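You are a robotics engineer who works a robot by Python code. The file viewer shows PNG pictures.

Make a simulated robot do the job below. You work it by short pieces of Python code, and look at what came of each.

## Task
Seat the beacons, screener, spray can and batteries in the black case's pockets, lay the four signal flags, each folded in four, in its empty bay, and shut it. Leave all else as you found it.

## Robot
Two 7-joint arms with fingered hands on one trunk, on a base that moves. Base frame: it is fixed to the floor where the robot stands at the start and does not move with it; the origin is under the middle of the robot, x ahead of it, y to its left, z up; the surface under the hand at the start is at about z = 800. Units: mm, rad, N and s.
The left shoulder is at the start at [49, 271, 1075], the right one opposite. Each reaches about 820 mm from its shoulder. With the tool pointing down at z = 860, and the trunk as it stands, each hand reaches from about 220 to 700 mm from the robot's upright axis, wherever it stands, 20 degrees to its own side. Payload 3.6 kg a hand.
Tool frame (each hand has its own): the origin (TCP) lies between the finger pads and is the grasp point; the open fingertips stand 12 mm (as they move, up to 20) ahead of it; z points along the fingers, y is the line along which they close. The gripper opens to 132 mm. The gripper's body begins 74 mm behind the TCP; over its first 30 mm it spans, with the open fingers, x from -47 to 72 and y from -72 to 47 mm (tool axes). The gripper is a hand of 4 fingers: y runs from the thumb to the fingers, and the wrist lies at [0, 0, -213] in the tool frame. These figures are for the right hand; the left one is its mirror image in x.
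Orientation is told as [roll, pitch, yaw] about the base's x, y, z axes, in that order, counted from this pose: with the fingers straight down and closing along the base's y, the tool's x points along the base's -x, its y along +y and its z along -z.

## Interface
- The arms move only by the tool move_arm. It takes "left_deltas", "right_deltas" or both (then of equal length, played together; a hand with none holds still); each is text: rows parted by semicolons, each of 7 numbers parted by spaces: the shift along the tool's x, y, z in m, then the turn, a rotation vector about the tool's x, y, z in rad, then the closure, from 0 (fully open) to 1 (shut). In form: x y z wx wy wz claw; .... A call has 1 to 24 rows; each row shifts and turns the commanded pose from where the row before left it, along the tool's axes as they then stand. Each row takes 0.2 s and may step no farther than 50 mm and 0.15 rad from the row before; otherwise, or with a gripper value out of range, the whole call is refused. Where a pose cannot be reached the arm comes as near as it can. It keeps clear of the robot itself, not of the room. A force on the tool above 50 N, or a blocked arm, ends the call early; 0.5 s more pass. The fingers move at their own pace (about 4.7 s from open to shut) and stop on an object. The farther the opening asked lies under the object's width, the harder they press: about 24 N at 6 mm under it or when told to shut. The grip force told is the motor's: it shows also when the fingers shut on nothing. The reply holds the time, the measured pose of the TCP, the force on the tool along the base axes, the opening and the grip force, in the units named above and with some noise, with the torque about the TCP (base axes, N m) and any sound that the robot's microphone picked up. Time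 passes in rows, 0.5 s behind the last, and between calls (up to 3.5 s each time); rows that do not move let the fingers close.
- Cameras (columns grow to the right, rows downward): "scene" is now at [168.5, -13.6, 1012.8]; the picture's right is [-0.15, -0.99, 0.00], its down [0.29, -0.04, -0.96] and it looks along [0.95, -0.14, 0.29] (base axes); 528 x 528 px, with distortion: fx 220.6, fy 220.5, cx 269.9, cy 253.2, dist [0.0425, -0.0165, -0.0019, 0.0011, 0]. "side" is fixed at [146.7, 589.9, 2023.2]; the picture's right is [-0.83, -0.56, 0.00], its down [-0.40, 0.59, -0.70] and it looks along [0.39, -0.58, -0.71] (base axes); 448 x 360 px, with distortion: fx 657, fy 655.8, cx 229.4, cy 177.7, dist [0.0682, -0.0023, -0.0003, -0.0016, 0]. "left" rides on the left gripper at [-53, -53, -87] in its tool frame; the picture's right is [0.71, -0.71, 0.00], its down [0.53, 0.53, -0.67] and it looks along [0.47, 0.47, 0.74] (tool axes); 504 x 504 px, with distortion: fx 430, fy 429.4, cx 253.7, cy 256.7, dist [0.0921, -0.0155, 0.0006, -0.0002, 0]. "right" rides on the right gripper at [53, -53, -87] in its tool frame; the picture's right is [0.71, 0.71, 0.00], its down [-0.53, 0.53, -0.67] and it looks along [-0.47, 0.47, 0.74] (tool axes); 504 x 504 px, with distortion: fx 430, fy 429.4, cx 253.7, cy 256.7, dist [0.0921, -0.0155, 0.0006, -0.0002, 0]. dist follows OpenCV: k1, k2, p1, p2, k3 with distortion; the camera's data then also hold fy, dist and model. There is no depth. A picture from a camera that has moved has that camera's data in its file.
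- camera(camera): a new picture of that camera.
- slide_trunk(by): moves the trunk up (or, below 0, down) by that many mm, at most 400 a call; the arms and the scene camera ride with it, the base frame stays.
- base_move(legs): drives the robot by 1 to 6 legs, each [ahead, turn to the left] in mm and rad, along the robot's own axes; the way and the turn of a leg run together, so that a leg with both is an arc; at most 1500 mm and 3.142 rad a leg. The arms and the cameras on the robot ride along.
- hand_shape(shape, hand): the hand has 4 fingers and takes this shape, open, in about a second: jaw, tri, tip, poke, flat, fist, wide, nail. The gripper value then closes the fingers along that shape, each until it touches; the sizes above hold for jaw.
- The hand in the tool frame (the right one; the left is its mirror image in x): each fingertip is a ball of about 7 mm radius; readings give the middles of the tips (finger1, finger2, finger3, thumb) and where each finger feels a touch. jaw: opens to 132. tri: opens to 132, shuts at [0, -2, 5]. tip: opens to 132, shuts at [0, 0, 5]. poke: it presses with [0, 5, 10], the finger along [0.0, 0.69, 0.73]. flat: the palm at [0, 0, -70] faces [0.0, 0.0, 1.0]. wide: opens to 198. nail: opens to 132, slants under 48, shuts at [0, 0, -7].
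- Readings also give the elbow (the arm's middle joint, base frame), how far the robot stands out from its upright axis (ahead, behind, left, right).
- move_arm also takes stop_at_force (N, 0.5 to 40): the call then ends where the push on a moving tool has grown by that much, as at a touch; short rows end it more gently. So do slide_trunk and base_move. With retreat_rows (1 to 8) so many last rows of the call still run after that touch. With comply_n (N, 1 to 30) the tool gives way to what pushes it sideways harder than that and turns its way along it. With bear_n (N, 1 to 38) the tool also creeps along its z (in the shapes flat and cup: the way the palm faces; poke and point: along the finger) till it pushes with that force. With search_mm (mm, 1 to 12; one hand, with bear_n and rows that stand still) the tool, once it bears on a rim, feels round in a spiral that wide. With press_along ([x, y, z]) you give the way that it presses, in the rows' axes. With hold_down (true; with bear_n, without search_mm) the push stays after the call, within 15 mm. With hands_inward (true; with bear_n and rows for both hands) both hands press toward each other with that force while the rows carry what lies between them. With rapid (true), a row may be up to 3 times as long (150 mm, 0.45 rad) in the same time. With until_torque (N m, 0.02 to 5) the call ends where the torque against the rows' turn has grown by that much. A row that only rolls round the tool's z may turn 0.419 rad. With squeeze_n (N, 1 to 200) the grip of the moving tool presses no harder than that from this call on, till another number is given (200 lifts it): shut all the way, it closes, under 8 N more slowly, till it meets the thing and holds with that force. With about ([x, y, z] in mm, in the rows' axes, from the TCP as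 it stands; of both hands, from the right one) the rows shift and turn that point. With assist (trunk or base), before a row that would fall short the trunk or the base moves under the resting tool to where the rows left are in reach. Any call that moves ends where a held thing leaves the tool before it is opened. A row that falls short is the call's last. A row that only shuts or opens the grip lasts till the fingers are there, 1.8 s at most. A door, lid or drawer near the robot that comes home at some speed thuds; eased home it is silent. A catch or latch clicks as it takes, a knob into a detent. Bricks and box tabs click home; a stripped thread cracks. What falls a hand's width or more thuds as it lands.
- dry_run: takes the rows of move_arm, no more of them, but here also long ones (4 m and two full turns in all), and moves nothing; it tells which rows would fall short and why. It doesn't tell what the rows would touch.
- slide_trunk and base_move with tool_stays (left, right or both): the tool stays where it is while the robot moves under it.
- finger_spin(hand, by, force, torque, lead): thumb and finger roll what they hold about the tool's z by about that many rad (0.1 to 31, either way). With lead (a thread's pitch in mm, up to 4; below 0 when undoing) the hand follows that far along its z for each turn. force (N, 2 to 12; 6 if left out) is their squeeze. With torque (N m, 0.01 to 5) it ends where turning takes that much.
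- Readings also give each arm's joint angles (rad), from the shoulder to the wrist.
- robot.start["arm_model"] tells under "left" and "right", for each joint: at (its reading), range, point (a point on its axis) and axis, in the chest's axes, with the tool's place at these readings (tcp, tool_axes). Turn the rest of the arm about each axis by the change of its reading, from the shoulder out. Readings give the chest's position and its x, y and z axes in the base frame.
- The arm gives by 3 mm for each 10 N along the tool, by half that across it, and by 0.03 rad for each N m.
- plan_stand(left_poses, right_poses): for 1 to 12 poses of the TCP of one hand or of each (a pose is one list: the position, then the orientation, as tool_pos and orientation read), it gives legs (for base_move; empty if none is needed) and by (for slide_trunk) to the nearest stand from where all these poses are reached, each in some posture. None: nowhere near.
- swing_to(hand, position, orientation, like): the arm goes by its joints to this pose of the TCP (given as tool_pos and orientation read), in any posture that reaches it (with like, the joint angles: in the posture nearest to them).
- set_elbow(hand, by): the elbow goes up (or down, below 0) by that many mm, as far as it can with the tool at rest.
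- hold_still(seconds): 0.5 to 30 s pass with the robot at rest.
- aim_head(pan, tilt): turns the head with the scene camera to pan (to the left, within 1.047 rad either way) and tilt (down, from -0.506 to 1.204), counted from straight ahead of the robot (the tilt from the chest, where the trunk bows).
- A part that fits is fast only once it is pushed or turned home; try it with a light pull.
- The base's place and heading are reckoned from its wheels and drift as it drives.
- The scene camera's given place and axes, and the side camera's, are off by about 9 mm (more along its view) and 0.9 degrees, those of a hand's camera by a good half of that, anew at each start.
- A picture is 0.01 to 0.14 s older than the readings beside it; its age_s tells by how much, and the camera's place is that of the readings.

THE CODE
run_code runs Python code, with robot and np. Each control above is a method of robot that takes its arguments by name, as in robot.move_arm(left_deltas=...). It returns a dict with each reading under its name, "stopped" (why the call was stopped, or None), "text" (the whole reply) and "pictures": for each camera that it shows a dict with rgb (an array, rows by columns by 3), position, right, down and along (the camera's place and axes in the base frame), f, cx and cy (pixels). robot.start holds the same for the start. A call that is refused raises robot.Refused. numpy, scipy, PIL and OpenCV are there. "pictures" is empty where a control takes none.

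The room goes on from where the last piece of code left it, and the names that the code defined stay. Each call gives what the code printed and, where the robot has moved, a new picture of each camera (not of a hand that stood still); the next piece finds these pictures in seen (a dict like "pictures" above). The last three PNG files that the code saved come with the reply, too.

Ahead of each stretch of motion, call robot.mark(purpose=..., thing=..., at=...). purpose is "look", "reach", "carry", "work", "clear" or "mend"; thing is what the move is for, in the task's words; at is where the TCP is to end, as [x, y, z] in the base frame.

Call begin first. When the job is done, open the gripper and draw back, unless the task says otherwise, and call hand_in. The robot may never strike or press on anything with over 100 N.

Request:
begin()

```text
The code runs in /workdir/runs/start0.
clock: 0.0
left_tool_pos: [365.9, 214.7, 1208.1]
left_orientation: [0.004, 0.0, 0.004]
left_wrist_force: [0.0, 0.0, 0.0]
left_wrist_torque: [0.0, 0.0, 0.0]
left_grip_width: 131.9
left_grasp_force: 0.0
left_shape: jaw
left_fingertips: [[-74.0, 0.5, 4.9], [-0.1, 72.9, 5.4], [72.2, -0.5, 5.8], [0.4, -73.7, 4.5]]
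left_joint angles: [2.724, 1.119, -1.93, 1.531, -0.641, 1.829, -0.71]
left_elbow: [174.0, 409.0, 1327.0]
right_tool_pos: [336.4, -111.2, 1239.9]
right_orientation: [-0.002, 0.002, -0.003]
right_wrist_force: [0.0, 0.0, 0.0]
right_wrist_torque: [0.0, 0.0, 0.0]
right_grip_width: 131.9
right_grasp_force: 0.1
right_shape: jaw
right_fingertips: [[72.5, -0.1, 4.2], [0.0, 71.8, 4.6], [-72.3, -0.5, 4.6], [0.4, -72.7, 4.5]]
right_joint angles: [2.763, 0.869, -1.829, 1.37, -0.51, 1.845, 2.59]
right_elbow: [180.9, -332.9, 1352.0]
trunk travel left (down, up): [-317.0, 359.0]
robot x, y, heading: [-0.7, -2.0, 0.001]
stands out: [440.0, 260.0, 490.0, 410.0]
chest position: [18.3, -0.1, 1039.6]
chest axes: [[0.9965, -0.0001, -0.084], [0.0001, 1.0, 0.0], [0.084, 0.0, 0.9965]]
head pan, tilt: [-0.15, -0.297]
at 0 s; pictures: scene, right, left, side
```

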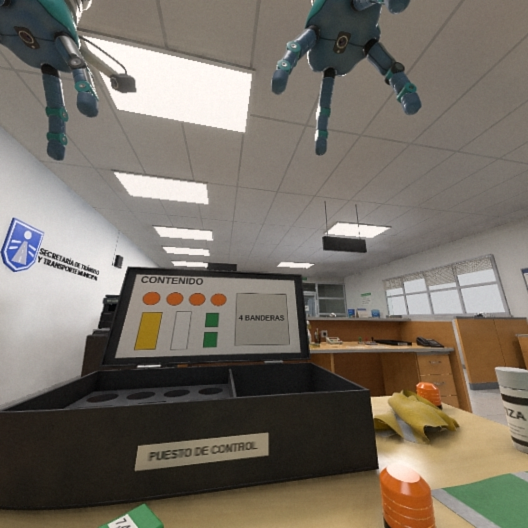

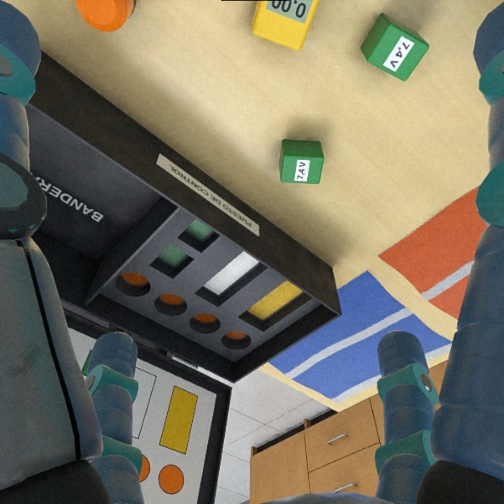

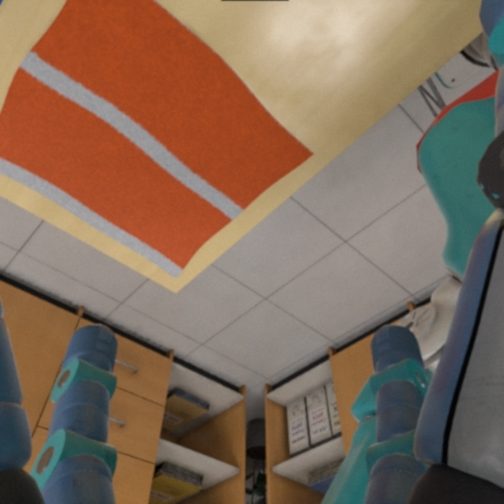

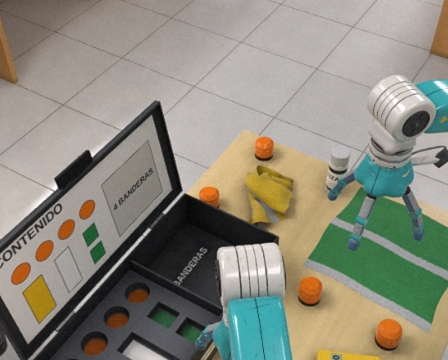

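```python
import json, pprint
from PIL import Image
s=robot.start
print(s.keys())
for k,v in s.items():
    if k not in('pictures','text'): print(k, v)
for k,p in s['pictures'].items():
    print(k,{a:(b if a!='rgb' else b.shape) for a,b in p.items()})
def save(p,name,z=2):
    im=Image.fromarray(p['rgb']); im=im.resize((im.width*z,im.height*z),Image.LANCZOS); im.save(name)
save(s['pictures']['side'],'side.png',3)
save(s['pictures']['scene'],'scene.png',2)
save(s['pictures']['right'],'right.png',2)
print([m for m in dir(robot) if not m.startswith('_')])
```

```text
dict_keys(['stopped', 'text', 'clock', 'left_tool_pos', 'left_orientation', 'left_wrist_force', 'left_wrist_torque', 'left_grip_width', 'left_grasp_force', 'left_shape', 'left_fingertips', 'left_joint angles', 'left_elbow', 'right_tool_pos', 'right_orientation', 'right_wrist_force', 'right_wrist_torque', 'right_grip_width', 'right_grasp_force', 'right_shape', 'right_fingertips', 'right_joint angles', 'right_elbow', 'trunk travel left (down, up)', 'robot x, y, heading', 'stands out', 'chest position', 'chest axes', 'head pan, tilt', 'pictures', 'arm_model'])
stopped None
clock 0.0
left_tool_pos [365.9, 214.7, 1208.1]
left_orientation [0.004, 0.0, 0.004]
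left_wrist_force [0.0, 0.0, 0.0]
left_wrist_torque [0.0, 0.0, 0.0]
left_grip_width 131.9
left_grasp_force 0.0
left_shape jaw
left_fingertips [[-74.0, 0.5, 4.9], [-0.1, 72.9, 5.4], [72.2, -0.5, 5.8], [0.4, -73.7, 4.5]]
left_joint angles [2.724, 1.119, -1.93, 1.531, -0.641, 1.829, -0.71]
left_elbow [174.0, 409.0, 1327.0]
right_tool_pos [336.4, -111.2, 1239.9]
right_orientation [-0.002, 0.002, -0.003]
right_wrist_force [0.0, 0.0, 0.0]
right_wrist_torque [0.0, 0.0, 0.0]
right_grip_width 131.9
right_grasp_force 0.1
right_shape jaw
right_fingertips [[72.5, -0.1, 4.2], [0.0, 71.8, 4.6], [-72.3, -0.5, 4.6], [0.4, -72.7, 4.5]]
right_joint angles [2.763, 0.869, -1.829, 1.37, -0.51, 1.845, 2.59]
right_elbow [180.9, -332.9, 1352.0]
trunk travel left (down, up) [-317.0, 359.0]
robot x, y, heading [-0.7, -2.0, 0.001]
stands out [440.0, 260.0, 490.0, 410.0]
chest position [18.3, -0.1, 1039.6]
chest axes [[0.9965, -0.0001, -0.084], [0.0001, 1.0, 0.0], [0.084, 0.0, 0.9965]]
head pan, tilt [-0.15, -0.297]
arm_model {'left': {'at': [2.72498, 1.11823, -1.93033, 1.53013, -0.64071, 1.82858, -0.70983], 'range': [[-1.15192, 2.96706], [-0.40143, 2.56563], [-2.56563, 2.56563], [0.03491, 2.51327], [-2.86234, 2.86234], [-2.00713, 2.00713], [-3.00197, 3.00197]], 'point': [[19.1, 214.6, 1.4], [27.2, 271.2, 38.2], [53.1, 319.2, 114.3], [130.8, 409.2, 299.8], [194.2, 357.5, 351.3], [313.4, 214.1, 411.1], [318.1, 214.3, 356.3]], 'axis': [[0.0002, -0.9553, -0.2955], [-0.9147, -0.1196, 0.386], [-0.276, -0.5127, -0.813], [0.7524, 0.411, -0.5146], [-0.6088, 0.7323, -0.3051], [0.7536, 0.654, 0.0663], [-0.0848, -0.0034, 0.9964]], 'slides': [False, False, False, False, False, False, False], 'tcp': [331.5, 214.8, 198.9], 'tool_axes': [[-0.9964, -0.0031, -0.0848], [-0.0033, 1.0, 0.0031], [0.0848, 0.0034, -0.9964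]]}, 'right': {'at': [2.76268, 0.86865, -1.82841, 1.36956, -0.50929, 1.84394, 2.58989], 'range': [[-1.15192, 2.96706], [-0.40143, 2.56563], [-2.56563, 2.56563], [0.03491, 2.51327], [-2.86234, 2.86234], [-2.00713, 2.00713], [-3.00197, 3.00197]], 'point': [[19.1, -214.6, 1.4], [26.5, -271.2, 38.5], [55.7, -297.7, 123.4], [136.1, -333.5, 325.4], [187.0, -271.3, 379.1], [281.6, -110.9, 439.9], [286.2, -111.0, 385.1]], 'axis': [[-0.0002, -0.9553, 0.2955], [0.9293, -0.1093, -0.3528], [0.3111, -0.2832, 0.9072], [-0.8479, 0.3485, 0.3995], [0.4829, 0.8189, 0.3104], [-0.847, 0.5267, -0.0718], [0.0837, -0.0012, -0.9965]], 'slides': [False, False, False, False, False, False, False], 'tcp': [299.4, -111.2, 227.8], 'tool_axes': [[-0.9965, 0.003, -0.0837], [0.0031, 1.0, -0.0009], [0.0837, -0.0012, -0.9965]]}}
scene {'position': array([ 168.5,  -13.6, 1012.8]), 'right': array([-1.500e-01, -9.887e-01,  1.000e-04]), 'down': array([ 0.2878, -0.0438, -0.9567]), 'along': array([ 0.9458, -0.1435,  0.2912]), 'f': 220.6, 'cx': 269.9, 'cy': 253.2, 'fy': 220.5, 'dist': array([ 0.0425, -0.0165, -0.0019,  0.0011,  0.    ]), 'model': 'radial', 'age_s': 0.025, 'rgb': (528, 528, 3)}
right {'position': array([ 283.4, -164. , 1328.2]), 'right': array([-0.7048,  0.7094,  0.0011]), 'down': array([0.529 , 0.5245, 0.6671]), 'along': array([ 0.4727,  0.4709, -0.745 ]), 'f': 430.0, 'cx': 253.7, 'cy': 256.7, 'fy': 429.4, 'dist': array([ 0.0921, -0.0155,  0.0006, -0.0002,  0.    ]), 'model': 'radial', 'age_s': 0.018, 'rgb': (504, 504, 3)}
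left {'position': array([ 420. ,  161.1, 1295. ]), 'right': array([-0.7051, -0.7091, -0.0027]), 'down': array([-0.5271,  0.5215,  0.6709]), 'along': array([-0.4744,  0.4744, -0.7416]), 'f': 430.0, 'cx': 253.7, 'cy': 256.7, 'fy': 429.4, 'dist': array([ 0.0921, -0.0155,  0.0006, -0.0002,  0.    ]), 'model': 'radial', 'age_s': 0.026, 'rgb': (504, 504, 3)}
side {'position': array([ 146.7,  589.9, 2023.2]), 'right': array([-0.828 , -0.5607,  0.    ]), 'down': array([-0.3984,  0.5884, -0.7036]), 'along': array([ 0.3945, -0.5826, -0.7106]), 'f': 657.0, 'cx': 229.4, 'cy': 177.7, 'fy': 655.8, 'dist': array([ 0.0682, -0.0023, -0.0003, -0.0016,  0.    ]), 'model': 'radial', 'age_s': 0.083, 'rgb': (360, 448, 3)}
['Refused', 'start']
at 0 s; pictures: side.png, scene.png, right.png
```

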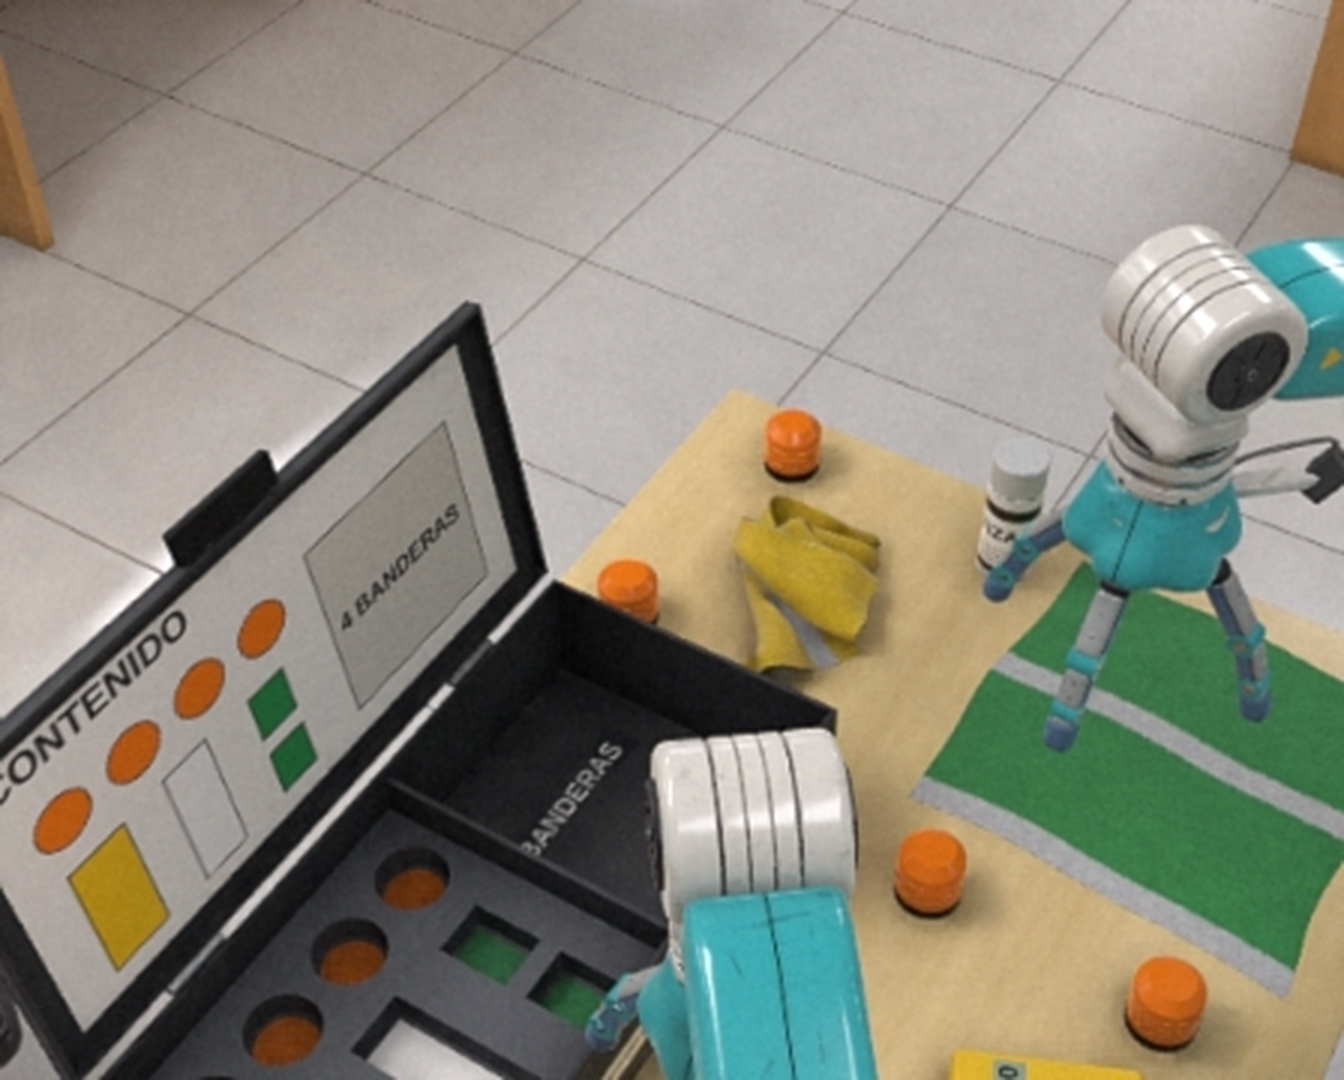

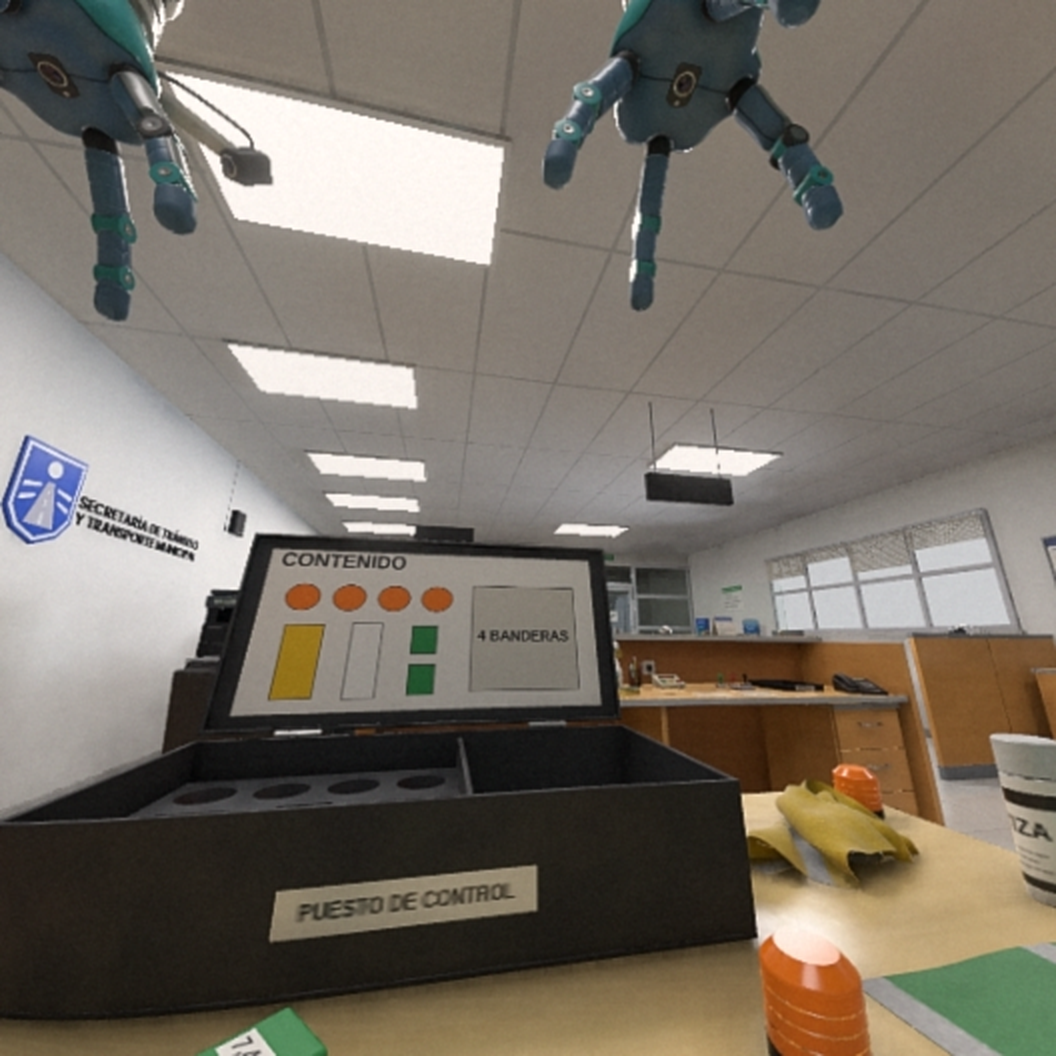

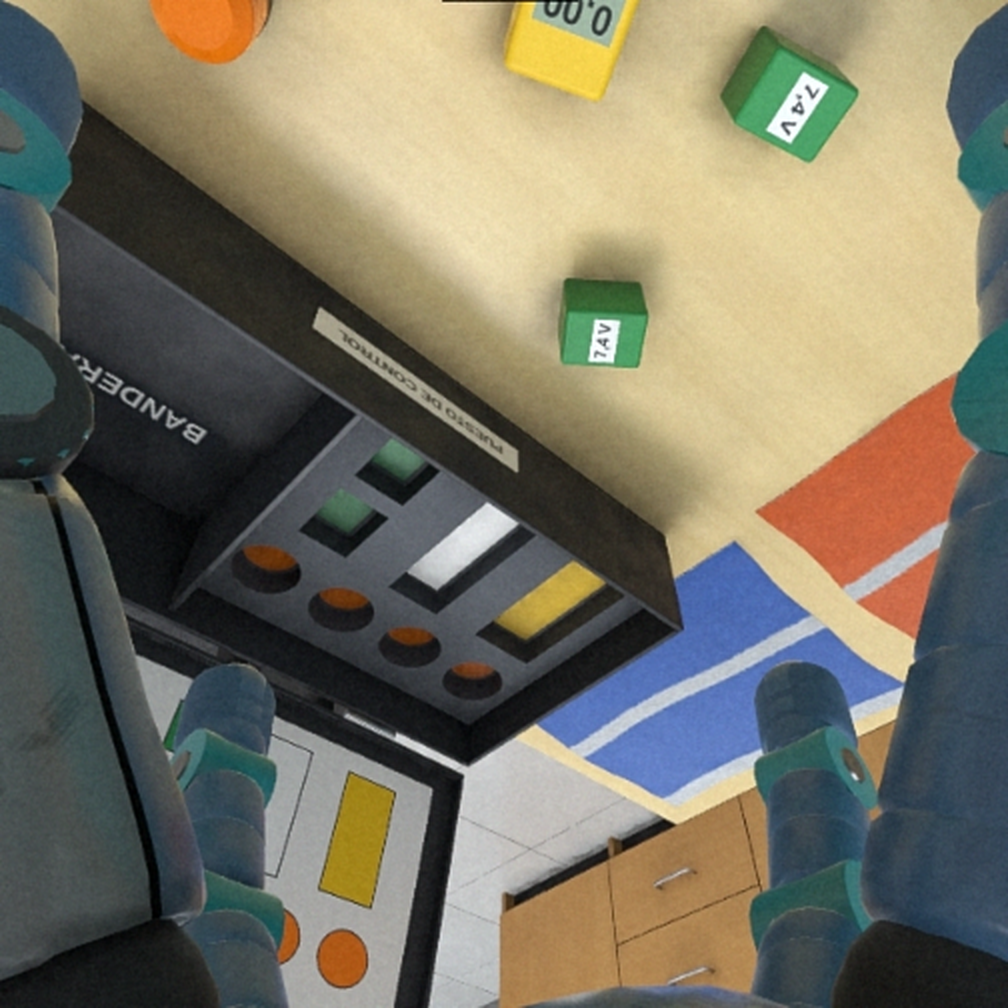

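```python
import cv2, pickle
from PIL import Image, ImageDraw
from scipy.spatial.transform import Rotation as Rot
np.set_printoptions(precision=3,suppress=True,linewidth=160)
def K(p): return np.array([[p['f'],0,p['cx']],[0,p.get('fy',p['f']),p['cy']],[0,0,1.]])
def camR(p): return np.array([p['right'],p['down'],p['along']],float)
def ray(p,uv):
    uv=np.array(uv,float).reshape(-1,1,2)
    n=cv2.undistortPointsIter(uv,K(p),np.array(p['dist'],float),None,None,(cv2.TERM_CRITERIA_COUNT|cv2.TERM_CRITERIA_EPS,50,1e-9)).reshape(-1,2)
    d=np.c_[n,np.ones(len(n))]@camR(p)
    return d/np.linalg.norm(d,axis=1,keepdims=True)
def onz(p,uv,z):
    d=ray(p,uv); o=np.array(p['position'],float)
    t=(z-o[2])/d[:,2]
    r=o+d*t[:,None]
    return r[0] if np.ndim(uv)==1 else r
def proj(p,X):
    X=np.array(X,float); one=X.ndim==1; X=X.reshape(-1,3)
    c=(X-np.array(p['position']))@camR(p).T
    x=c[:,0]/c[:,2]; y=c[:,1]/c[:,2]; k1,k2,p1,p2,k3=p['dist']
    r2=x*x+y*y; rad=1+k1*r2+k2*r2*r2+k3*r2**3
    xd=x*rad+2*p1*x*y+p2*(r2+2*x*x); yd=y*rad+p1*(r2+2*y*y)+2*p2*x*y
    uv=np.c_[p['f']*xd+p['cx'],p.get('fy',p['f'])*yd+p['cy']]
    uv[(c[:,2]<=0)|(r2>4.5)]=-1e4
    return uv[0] if one else uv
def tri(obs):
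    A=np.zeros((3,3));b=np.zeros(3)
    for p,uv in obs:
        d=ray(p,uv)[0];o=np.array(p['position']);M=np.eye(3)-np.outer(d,d);A+=M;b+=M@o
    X=np.linalg.solve(A,b)
    return X,[np.linalg.norm(np.cross(X-np.array(p['position']),ray(p,uv)[0])) for p,uv in obs]
def crop(p,box,name,z=4,grid=20,gamma=1.0,pts=None):
    x0,y0,x1,y1=box
    a=p['rgb'][y0:y1,x0:x1]
    if gamma!=1: a=(255*(a/255.)**gamma).astype(np.uint8)
    im=Image.fromarray(a).resize((a.shape[1]*z,a.shape[0]*z),Image.BICUBIC); d=ImageDraw.Draw(im)
    if grid:
        for x in range((x0//grid+1)*grid,x1,grid):
            X=(x-x0+.5)*z; d.line([X,0,X,8],fill=(255,0,255)); d.text((X+2,8),str(x),fill=(255,0,255))
            for y in range((y0//grid+1)*grid,y1,grid):
                Y=(y-y0+.5)*z; d.ellipse([X-1,Y-1,X+1,Y+1],fill=(255,0,255))
        for y in range((y0//grid+1)*grid,y1,grid):
            Y=(y-y0+.5)*z; d.line([0,Y,8,Y],fill=(255,0,255)); d.text((10,Y-5),str(y),fill=(255,0,255))
    if pts is not None:
        for u,v in np.array(pts).reshape(-1,2):
            X=(u-x0+.5)*z;Y=(v-y0+.5)*z; d.ellipse([X-2,Y-2,X+2,Y+2],outline=(0,255,255))
    im.save(name)
def ortho(p,z,xr,yr,s=1.0):
    # top view: image up = +x, image left = +y
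    xs=np.arange(xr[1],xr[0],-1/s); ys=np.arange(yr[1],yr[0],-1/s)
    XX,YY=np.meshgrid(xs,ys,indexing='ij')
    uv=proj(p,np.c_[XX.ravel(),YY.ravel(),np.full(XX.size,z)]).reshape(XX.shape+(2,)).astype(np.float32)
    return cv2.remap(p['rgb'],uv[...,0],uv[...,1],cv2.INTER_CUBIC)
def orthosave(p,z,xr,yr,name,s=1.0,g=50,gamma=1.0,pts=None):
    a=ortho(p,z,xr,yr,s) if isinstance(p,dict) else p
    if gamma!=1: a=(255*(a/255.)**gamma).astype(np.uint8)
    im=Image.fromarray(a); d=ImageDraw.Draw(im)
    for x in range(int(np.ceil(xr[0]/g))*g,int(xr[1])+1,g):
        Y=(xr[1]-x)*s; d.text((2,Y-5),str(x),fill=(255,0,255))
        for y in range(int(np.ceil(yr[0]/g))*g,int(yr[1])+1,g):
            X=(yr[1]-y)*s; d.line([X-3,Y,X+3,Y],fill=(255,0,255)); d.line([X,Y-3,X,Y+3],fill=(255,0,255))
    for y in range(int(np.ceil(yr[0]/g))*g,int(yr[1])+1,g):
        d.text(((yr[1]-y)*s-8,2),str(y),fill=(255,0,255))
    if pts is not None:
        for q in pts:
            X=(yr[1]-q[1])*s;Y=(xr[1]-q[0])*s; d.ellipse([X-2,Y-2,X+2,Y+2],outline=(0,255,255))
    im.save(name)
P={}
for k,p in robot.start['pictures'].items(): P['s0_'+k]=p
robot.mark(purpose='look',thing='table with the case, items and flags',at=list(robot.start['right_tool_pos']))
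r=robot.aim_head(pan=0.0,tilt=0.65)
print(r['text'])
print(r['pictures'].keys())
c=robot.camera(camera='scene'); print(c['text'])
P['h1']=c['pictures']['scene']
save(P['h1'],'a.png',2)
```

```text
clock: 1.6
left_tool_pos: [365.8, 214.9, 1207.8]
left_orientation: [0.004, 0.0, 0.004]
left_wrist_force: [0.0, 0.1, 0.0]
left_wrist_torque: [-0.01, 0.0, -0.01]
left_grip_width: 131.9
left_grasp_force: 0.1
left_shape: jaw
left_fingertips: [[-74.0, 0.5, 4.9], [-0.1, 72.9, 5.4], [72.2, -0.5, 5.8], [0.4, -73.7, 4.5]]
left_joint angles: [2.724, 1.119, -1.93, 1.531, -0.641, 1.829, -0.71]
left_elbow: [174.0, 409.0, 1327.0]
right_tool_pos: [336.3, -111.0, 1239.6]
right_orientation: [-0.002, 0.002, -0.003]
right_wrist_force: [0.0, 0.1, 0.1]
right_wrist_torque: [-0.01, 0.0, 0.0]
right_grip_width: 131.9
right_grasp_force: 0.0
right_shape: jaw
right_fingertips: [[72.5, -0.1, 4.2], [0.0, 71.8, 4.6], [-72.3, -0.5, 4.6], [0.4, -72.7, 4.5]]
right_joint angles: [2.763, 0.869, -1.829, 1.37, -0.51, 1.843, 2.59]
right_elbow: [180.9, -332.9, 1352.0]
trunk travel left (down, up): [-317.0, 359.0]
robot x, y, heading: [-0.7, -2.0, 0.001]
stands out: [440.0, 260.0, 490.0, 410.0]
chest position: [18.3, -0.1, 1039.6]
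chest axes: [[0.9965, -0.0001, -0.084], [0.0001, 1.0, 0.0], [0.084, 0.0, 0.9965]]
head pan, tilt: [-0.002, 0.648]
dict_keys([])
taken
at 2 s; pictures: scene, side, a.png
```

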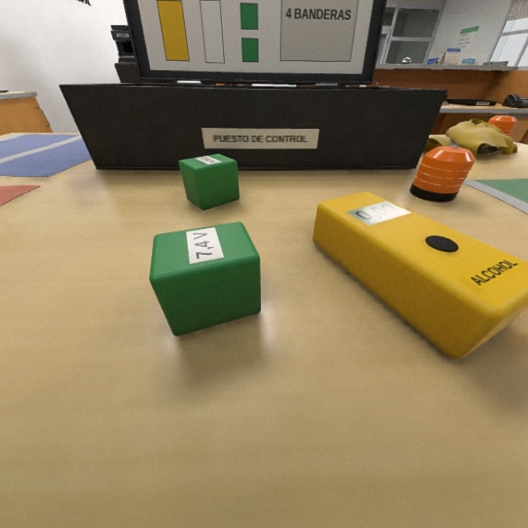

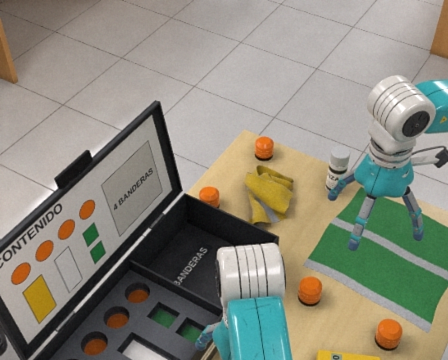

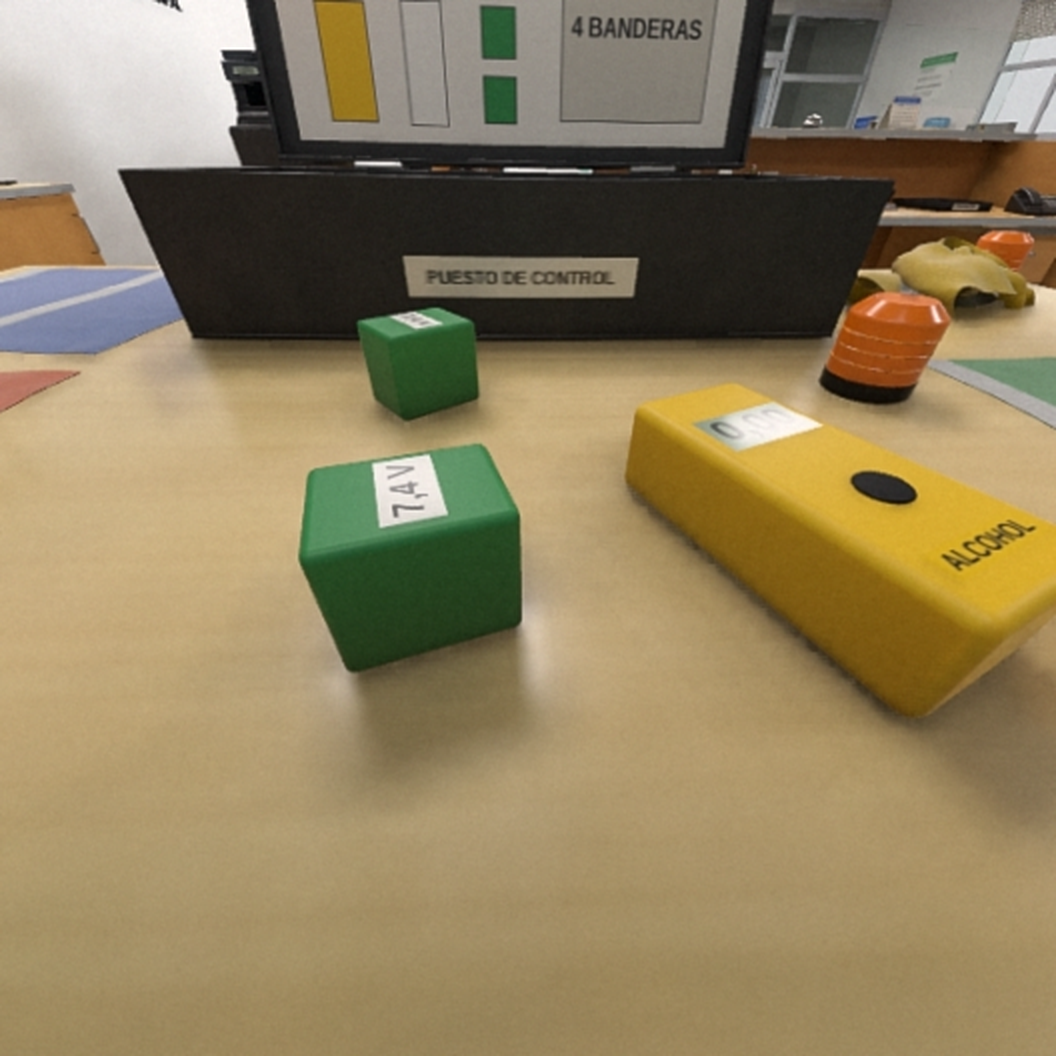

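```python
p=P['h1']; print({a:b for a,b in p.items() if a!='rgb'})
# triangulate few points
print(tri([(P['h1'],(205,244.5)),(P['s0_right'],(398.5,53.5))]))
print(tri([(P['h1'],(208,160)),(P['s0_right'],(302,170))]))
print(tri([(P['h1'],(96,168)),(P['s0_right'],(332,266))]))
print(tri([(P['h1'],(59.5,85)),(P['s0_right'],(341,314))]))
print(tri([(P['h1'],(447,90)),(P['s0_side'],(278.5,237)),(P['s0_scene'],(369,389))]))
xr=(50,950);yr=(-750,750)
a=np.concatenate([ortho(P[k],800,xr,yr,0.6) for k in ['s0_side','s0_right']],0)
b=np.concatenate([ortho(P[k],800,xr,yr,0.6) for k in ['h1','s0_left']],0)
Image.fromarray(np.concatenate([a,b],1)).save('a.png')
```

```text
{'position': array([175.5,  -0.1, 916.9]), 'right': array([-0.002, -1.   ,  0.   ]), 'down': array([-0.603,  0.001, -0.797]), 'along': array([ 0.797, -0.001, -0.603]), 'f': 220.6, 'cx': 269.9, 'cy': 253.2, 'fy': 220.5, 'dist': array([ 0.043, -0.017, -0.002,  0.001,  0.   ]), 'model': 'radial', 'age_s': 0.023}
(array([282.626,  42.786, 844.205]), [np.float64(5.174894551667594), np.float64(5.1748945516675855)])
(array([439.665,  73.202, 850.454]), [np.float64(4.099314931906978), np.float64(4.099314931907062)])
(array([535.789, 269.805, 810.329]), [np.float64(0.5199012415182274), np.float64(0.5199012415181932)])
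(array([536.874, 268.87 , 912.87 ]), [np.float64(0.11827470069705844), np.float64(0.11827470069691084)])
(array([ 573.287, -245.211,  902.713]), [np.float64(7.220984673439033), np.float64(7.774732116994882), np.float64(1.1833320464261157)])
at 2 s; pictures: a.png
```

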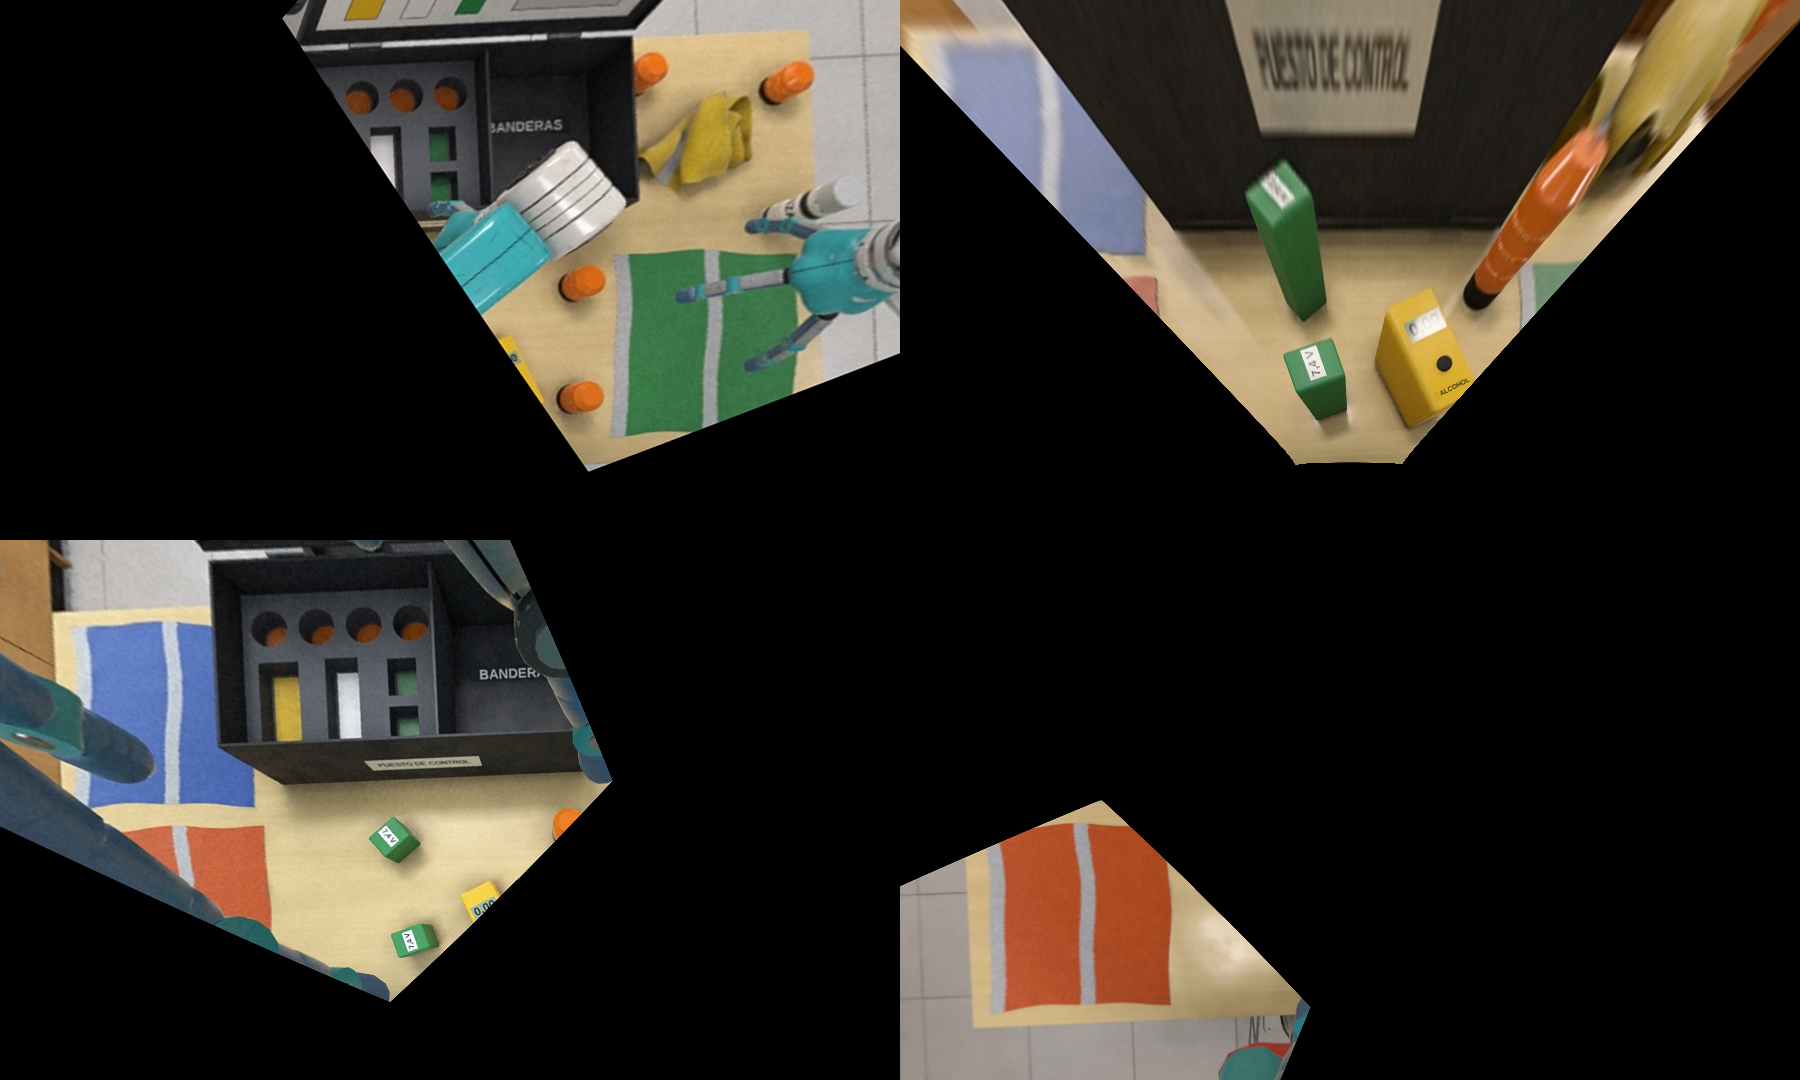

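```python
robot.mark(purpose='look',thing='table with the case, items and flags',at=[336,-111,1490])
r=robot.slide_trunk(by=250)
print(r['text'])
for k in ['scene','side','left','right']:
    P['h2_'+k]=robot.camera(camera=k)['pictures'][k]
print({a:b for a,b in P['h2_scene'].items() if a!='rgb'})
save(P['h2_scene'],'a.png',2)
```

```text
clock: 5.2
left_tool_pos: [366.5, 215.2, 1457.4]
left_orientation: [0.002, 0.0, 0.004]
left_wrist_force: [0.2, 0.1, -0.2]
left_wrist_torque: [-0.01, 0.03, 0.0]
left_grip_width: 131.9
left_grasp_force: 0.0
left_shape: jaw
left_fingertips: [[-74.0, 0.5, 4.9], [-0.1, 72.9, 5.4], [72.2, -0.5, 5.8], [0.4, -73.7, 4.5]]
left_joint angles: [2.269, 1.096, -1.382, 1.477, -0.846, 2.009, -0.538]
left_elbow: [216.0, 419.9, 1532.8]
right_tool_pos: [336.9, -111.2, 1488.7]
right_orientation: [0.0, 0.002, -0.003]
right_wrist_force: [0.1, -0.1, -0.2]
right_wrist_torque: [0.02, 0.0, 0.0]
right_grip_width: 131.9
right_grasp_force: 0.1
right_shape: jaw
right_fingertips: [[72.5, -0.1, 4.2], [0.0, 71.8, 4.6], [-72.3, -0.5, 4.6], [0.4, -72.7, 4.5]]
right_joint angles: [2.491, 0.848, -1.543, 1.318, -0.665, 1.934, 2.686]
right_elbow: [204.1, -336.9, 1579.8]
trunk travel left (down, up): [-567.0, 109.0]
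robot x, y, heading: [-0.7, -2.0, 0.001]
stands out: [440.0, 260.0, 490.0, 410.0]
chest position: [1.9, -0.1, 1289.5]
chest axes: [[1.0, -0.0001, -0.0039], [0.0001, 1.0, -0.0001], [0.0039, 0.0001, 1.0]]
head pan, tilt: [-0.002, 0.648]
{'position': array([ 173.3,   -0. , 1172.1]), 'right': array([-0.002, -1.   ,  0.   ]), 'down': array([-0.604,  0.001, -0.797]), 'along': array([ 0.797, -0.001, -0.604]), 'f': 220.6, 'cx': 269.9, 'cy': 253.2, 'fy': 220.5, 'dist': array([ 0.043, -0.017, -0.002,  0.001,  0.   ]), 'model': 'radial', 'age_s': 0.029}
at 5 s; pictures: scene, right, left, side, a.png
```

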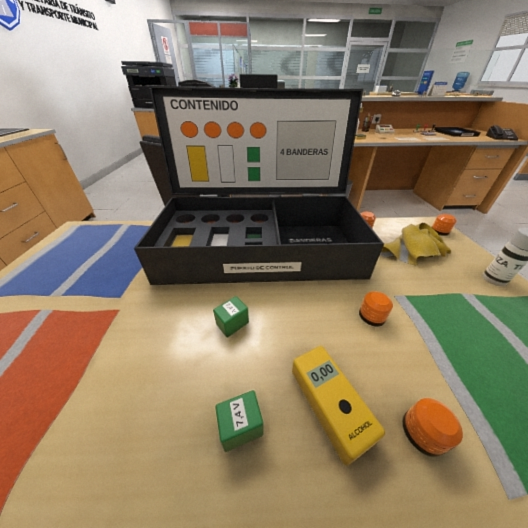

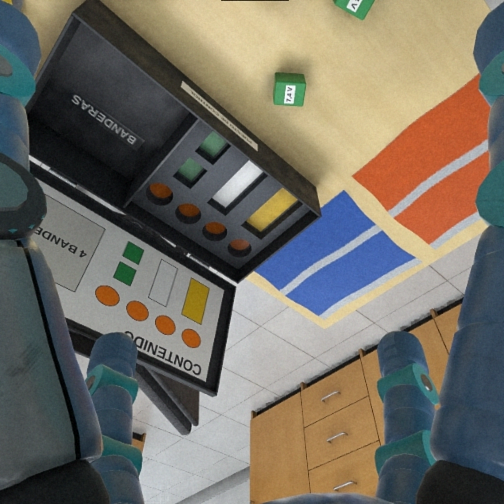

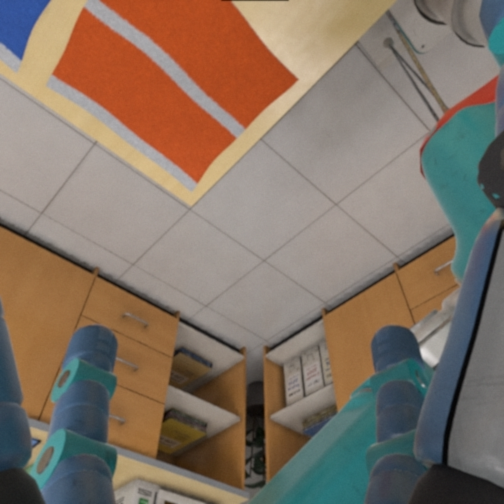

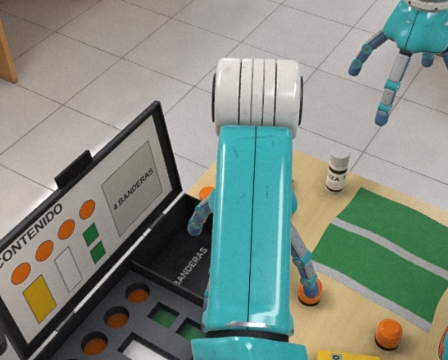

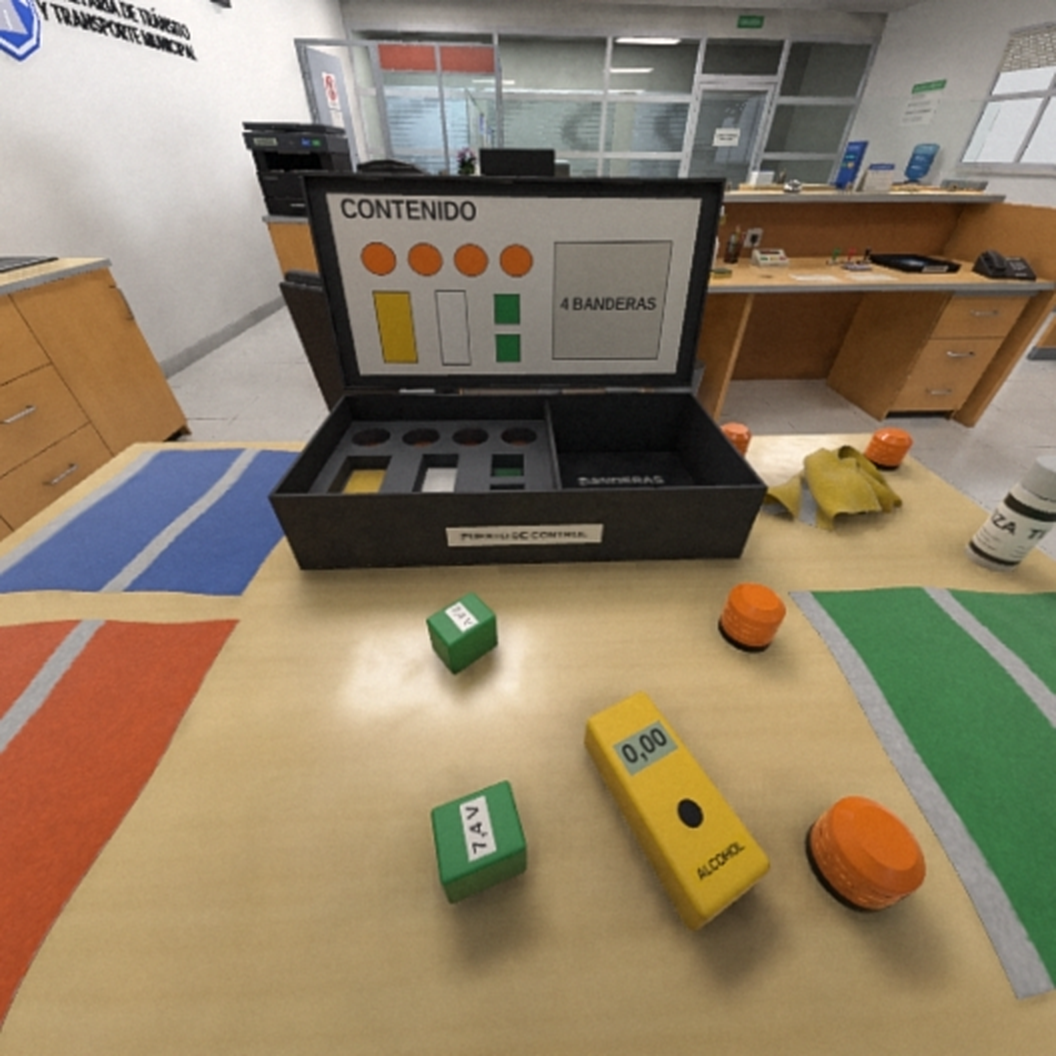

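```python
def snap(cam,n=5):
    ps=[robot.camera(camera=cam)['pictures'][cam] for _ in range(n)]
    p=dict(ps[-1]); p['rgb']=np.mean([q['rgb'].astype(float) for q in ps],0).round().astype(np.uint8)
    for k in ['position','right','down','along']: p[k]=np.mean([q[k] for q in ps],0)
    p['cam']=cam
    return p
for k in ['scene','side','left','right']:
    P['h2_'+k]=snap(k,6)
crop(P['h2_right'],(20,0,340,300),'a.png',z=4,gamma=0.6)
crop(P['s0_right'],(70,130,360,400),'b.png',z=4,gamma=0.6)
crop(P['h2_scene'],(120,70,400,300),'c.png',z=5,gamma=0.6)
```

```text
at 5 s; pictures: a.png, b.png, c.png
```

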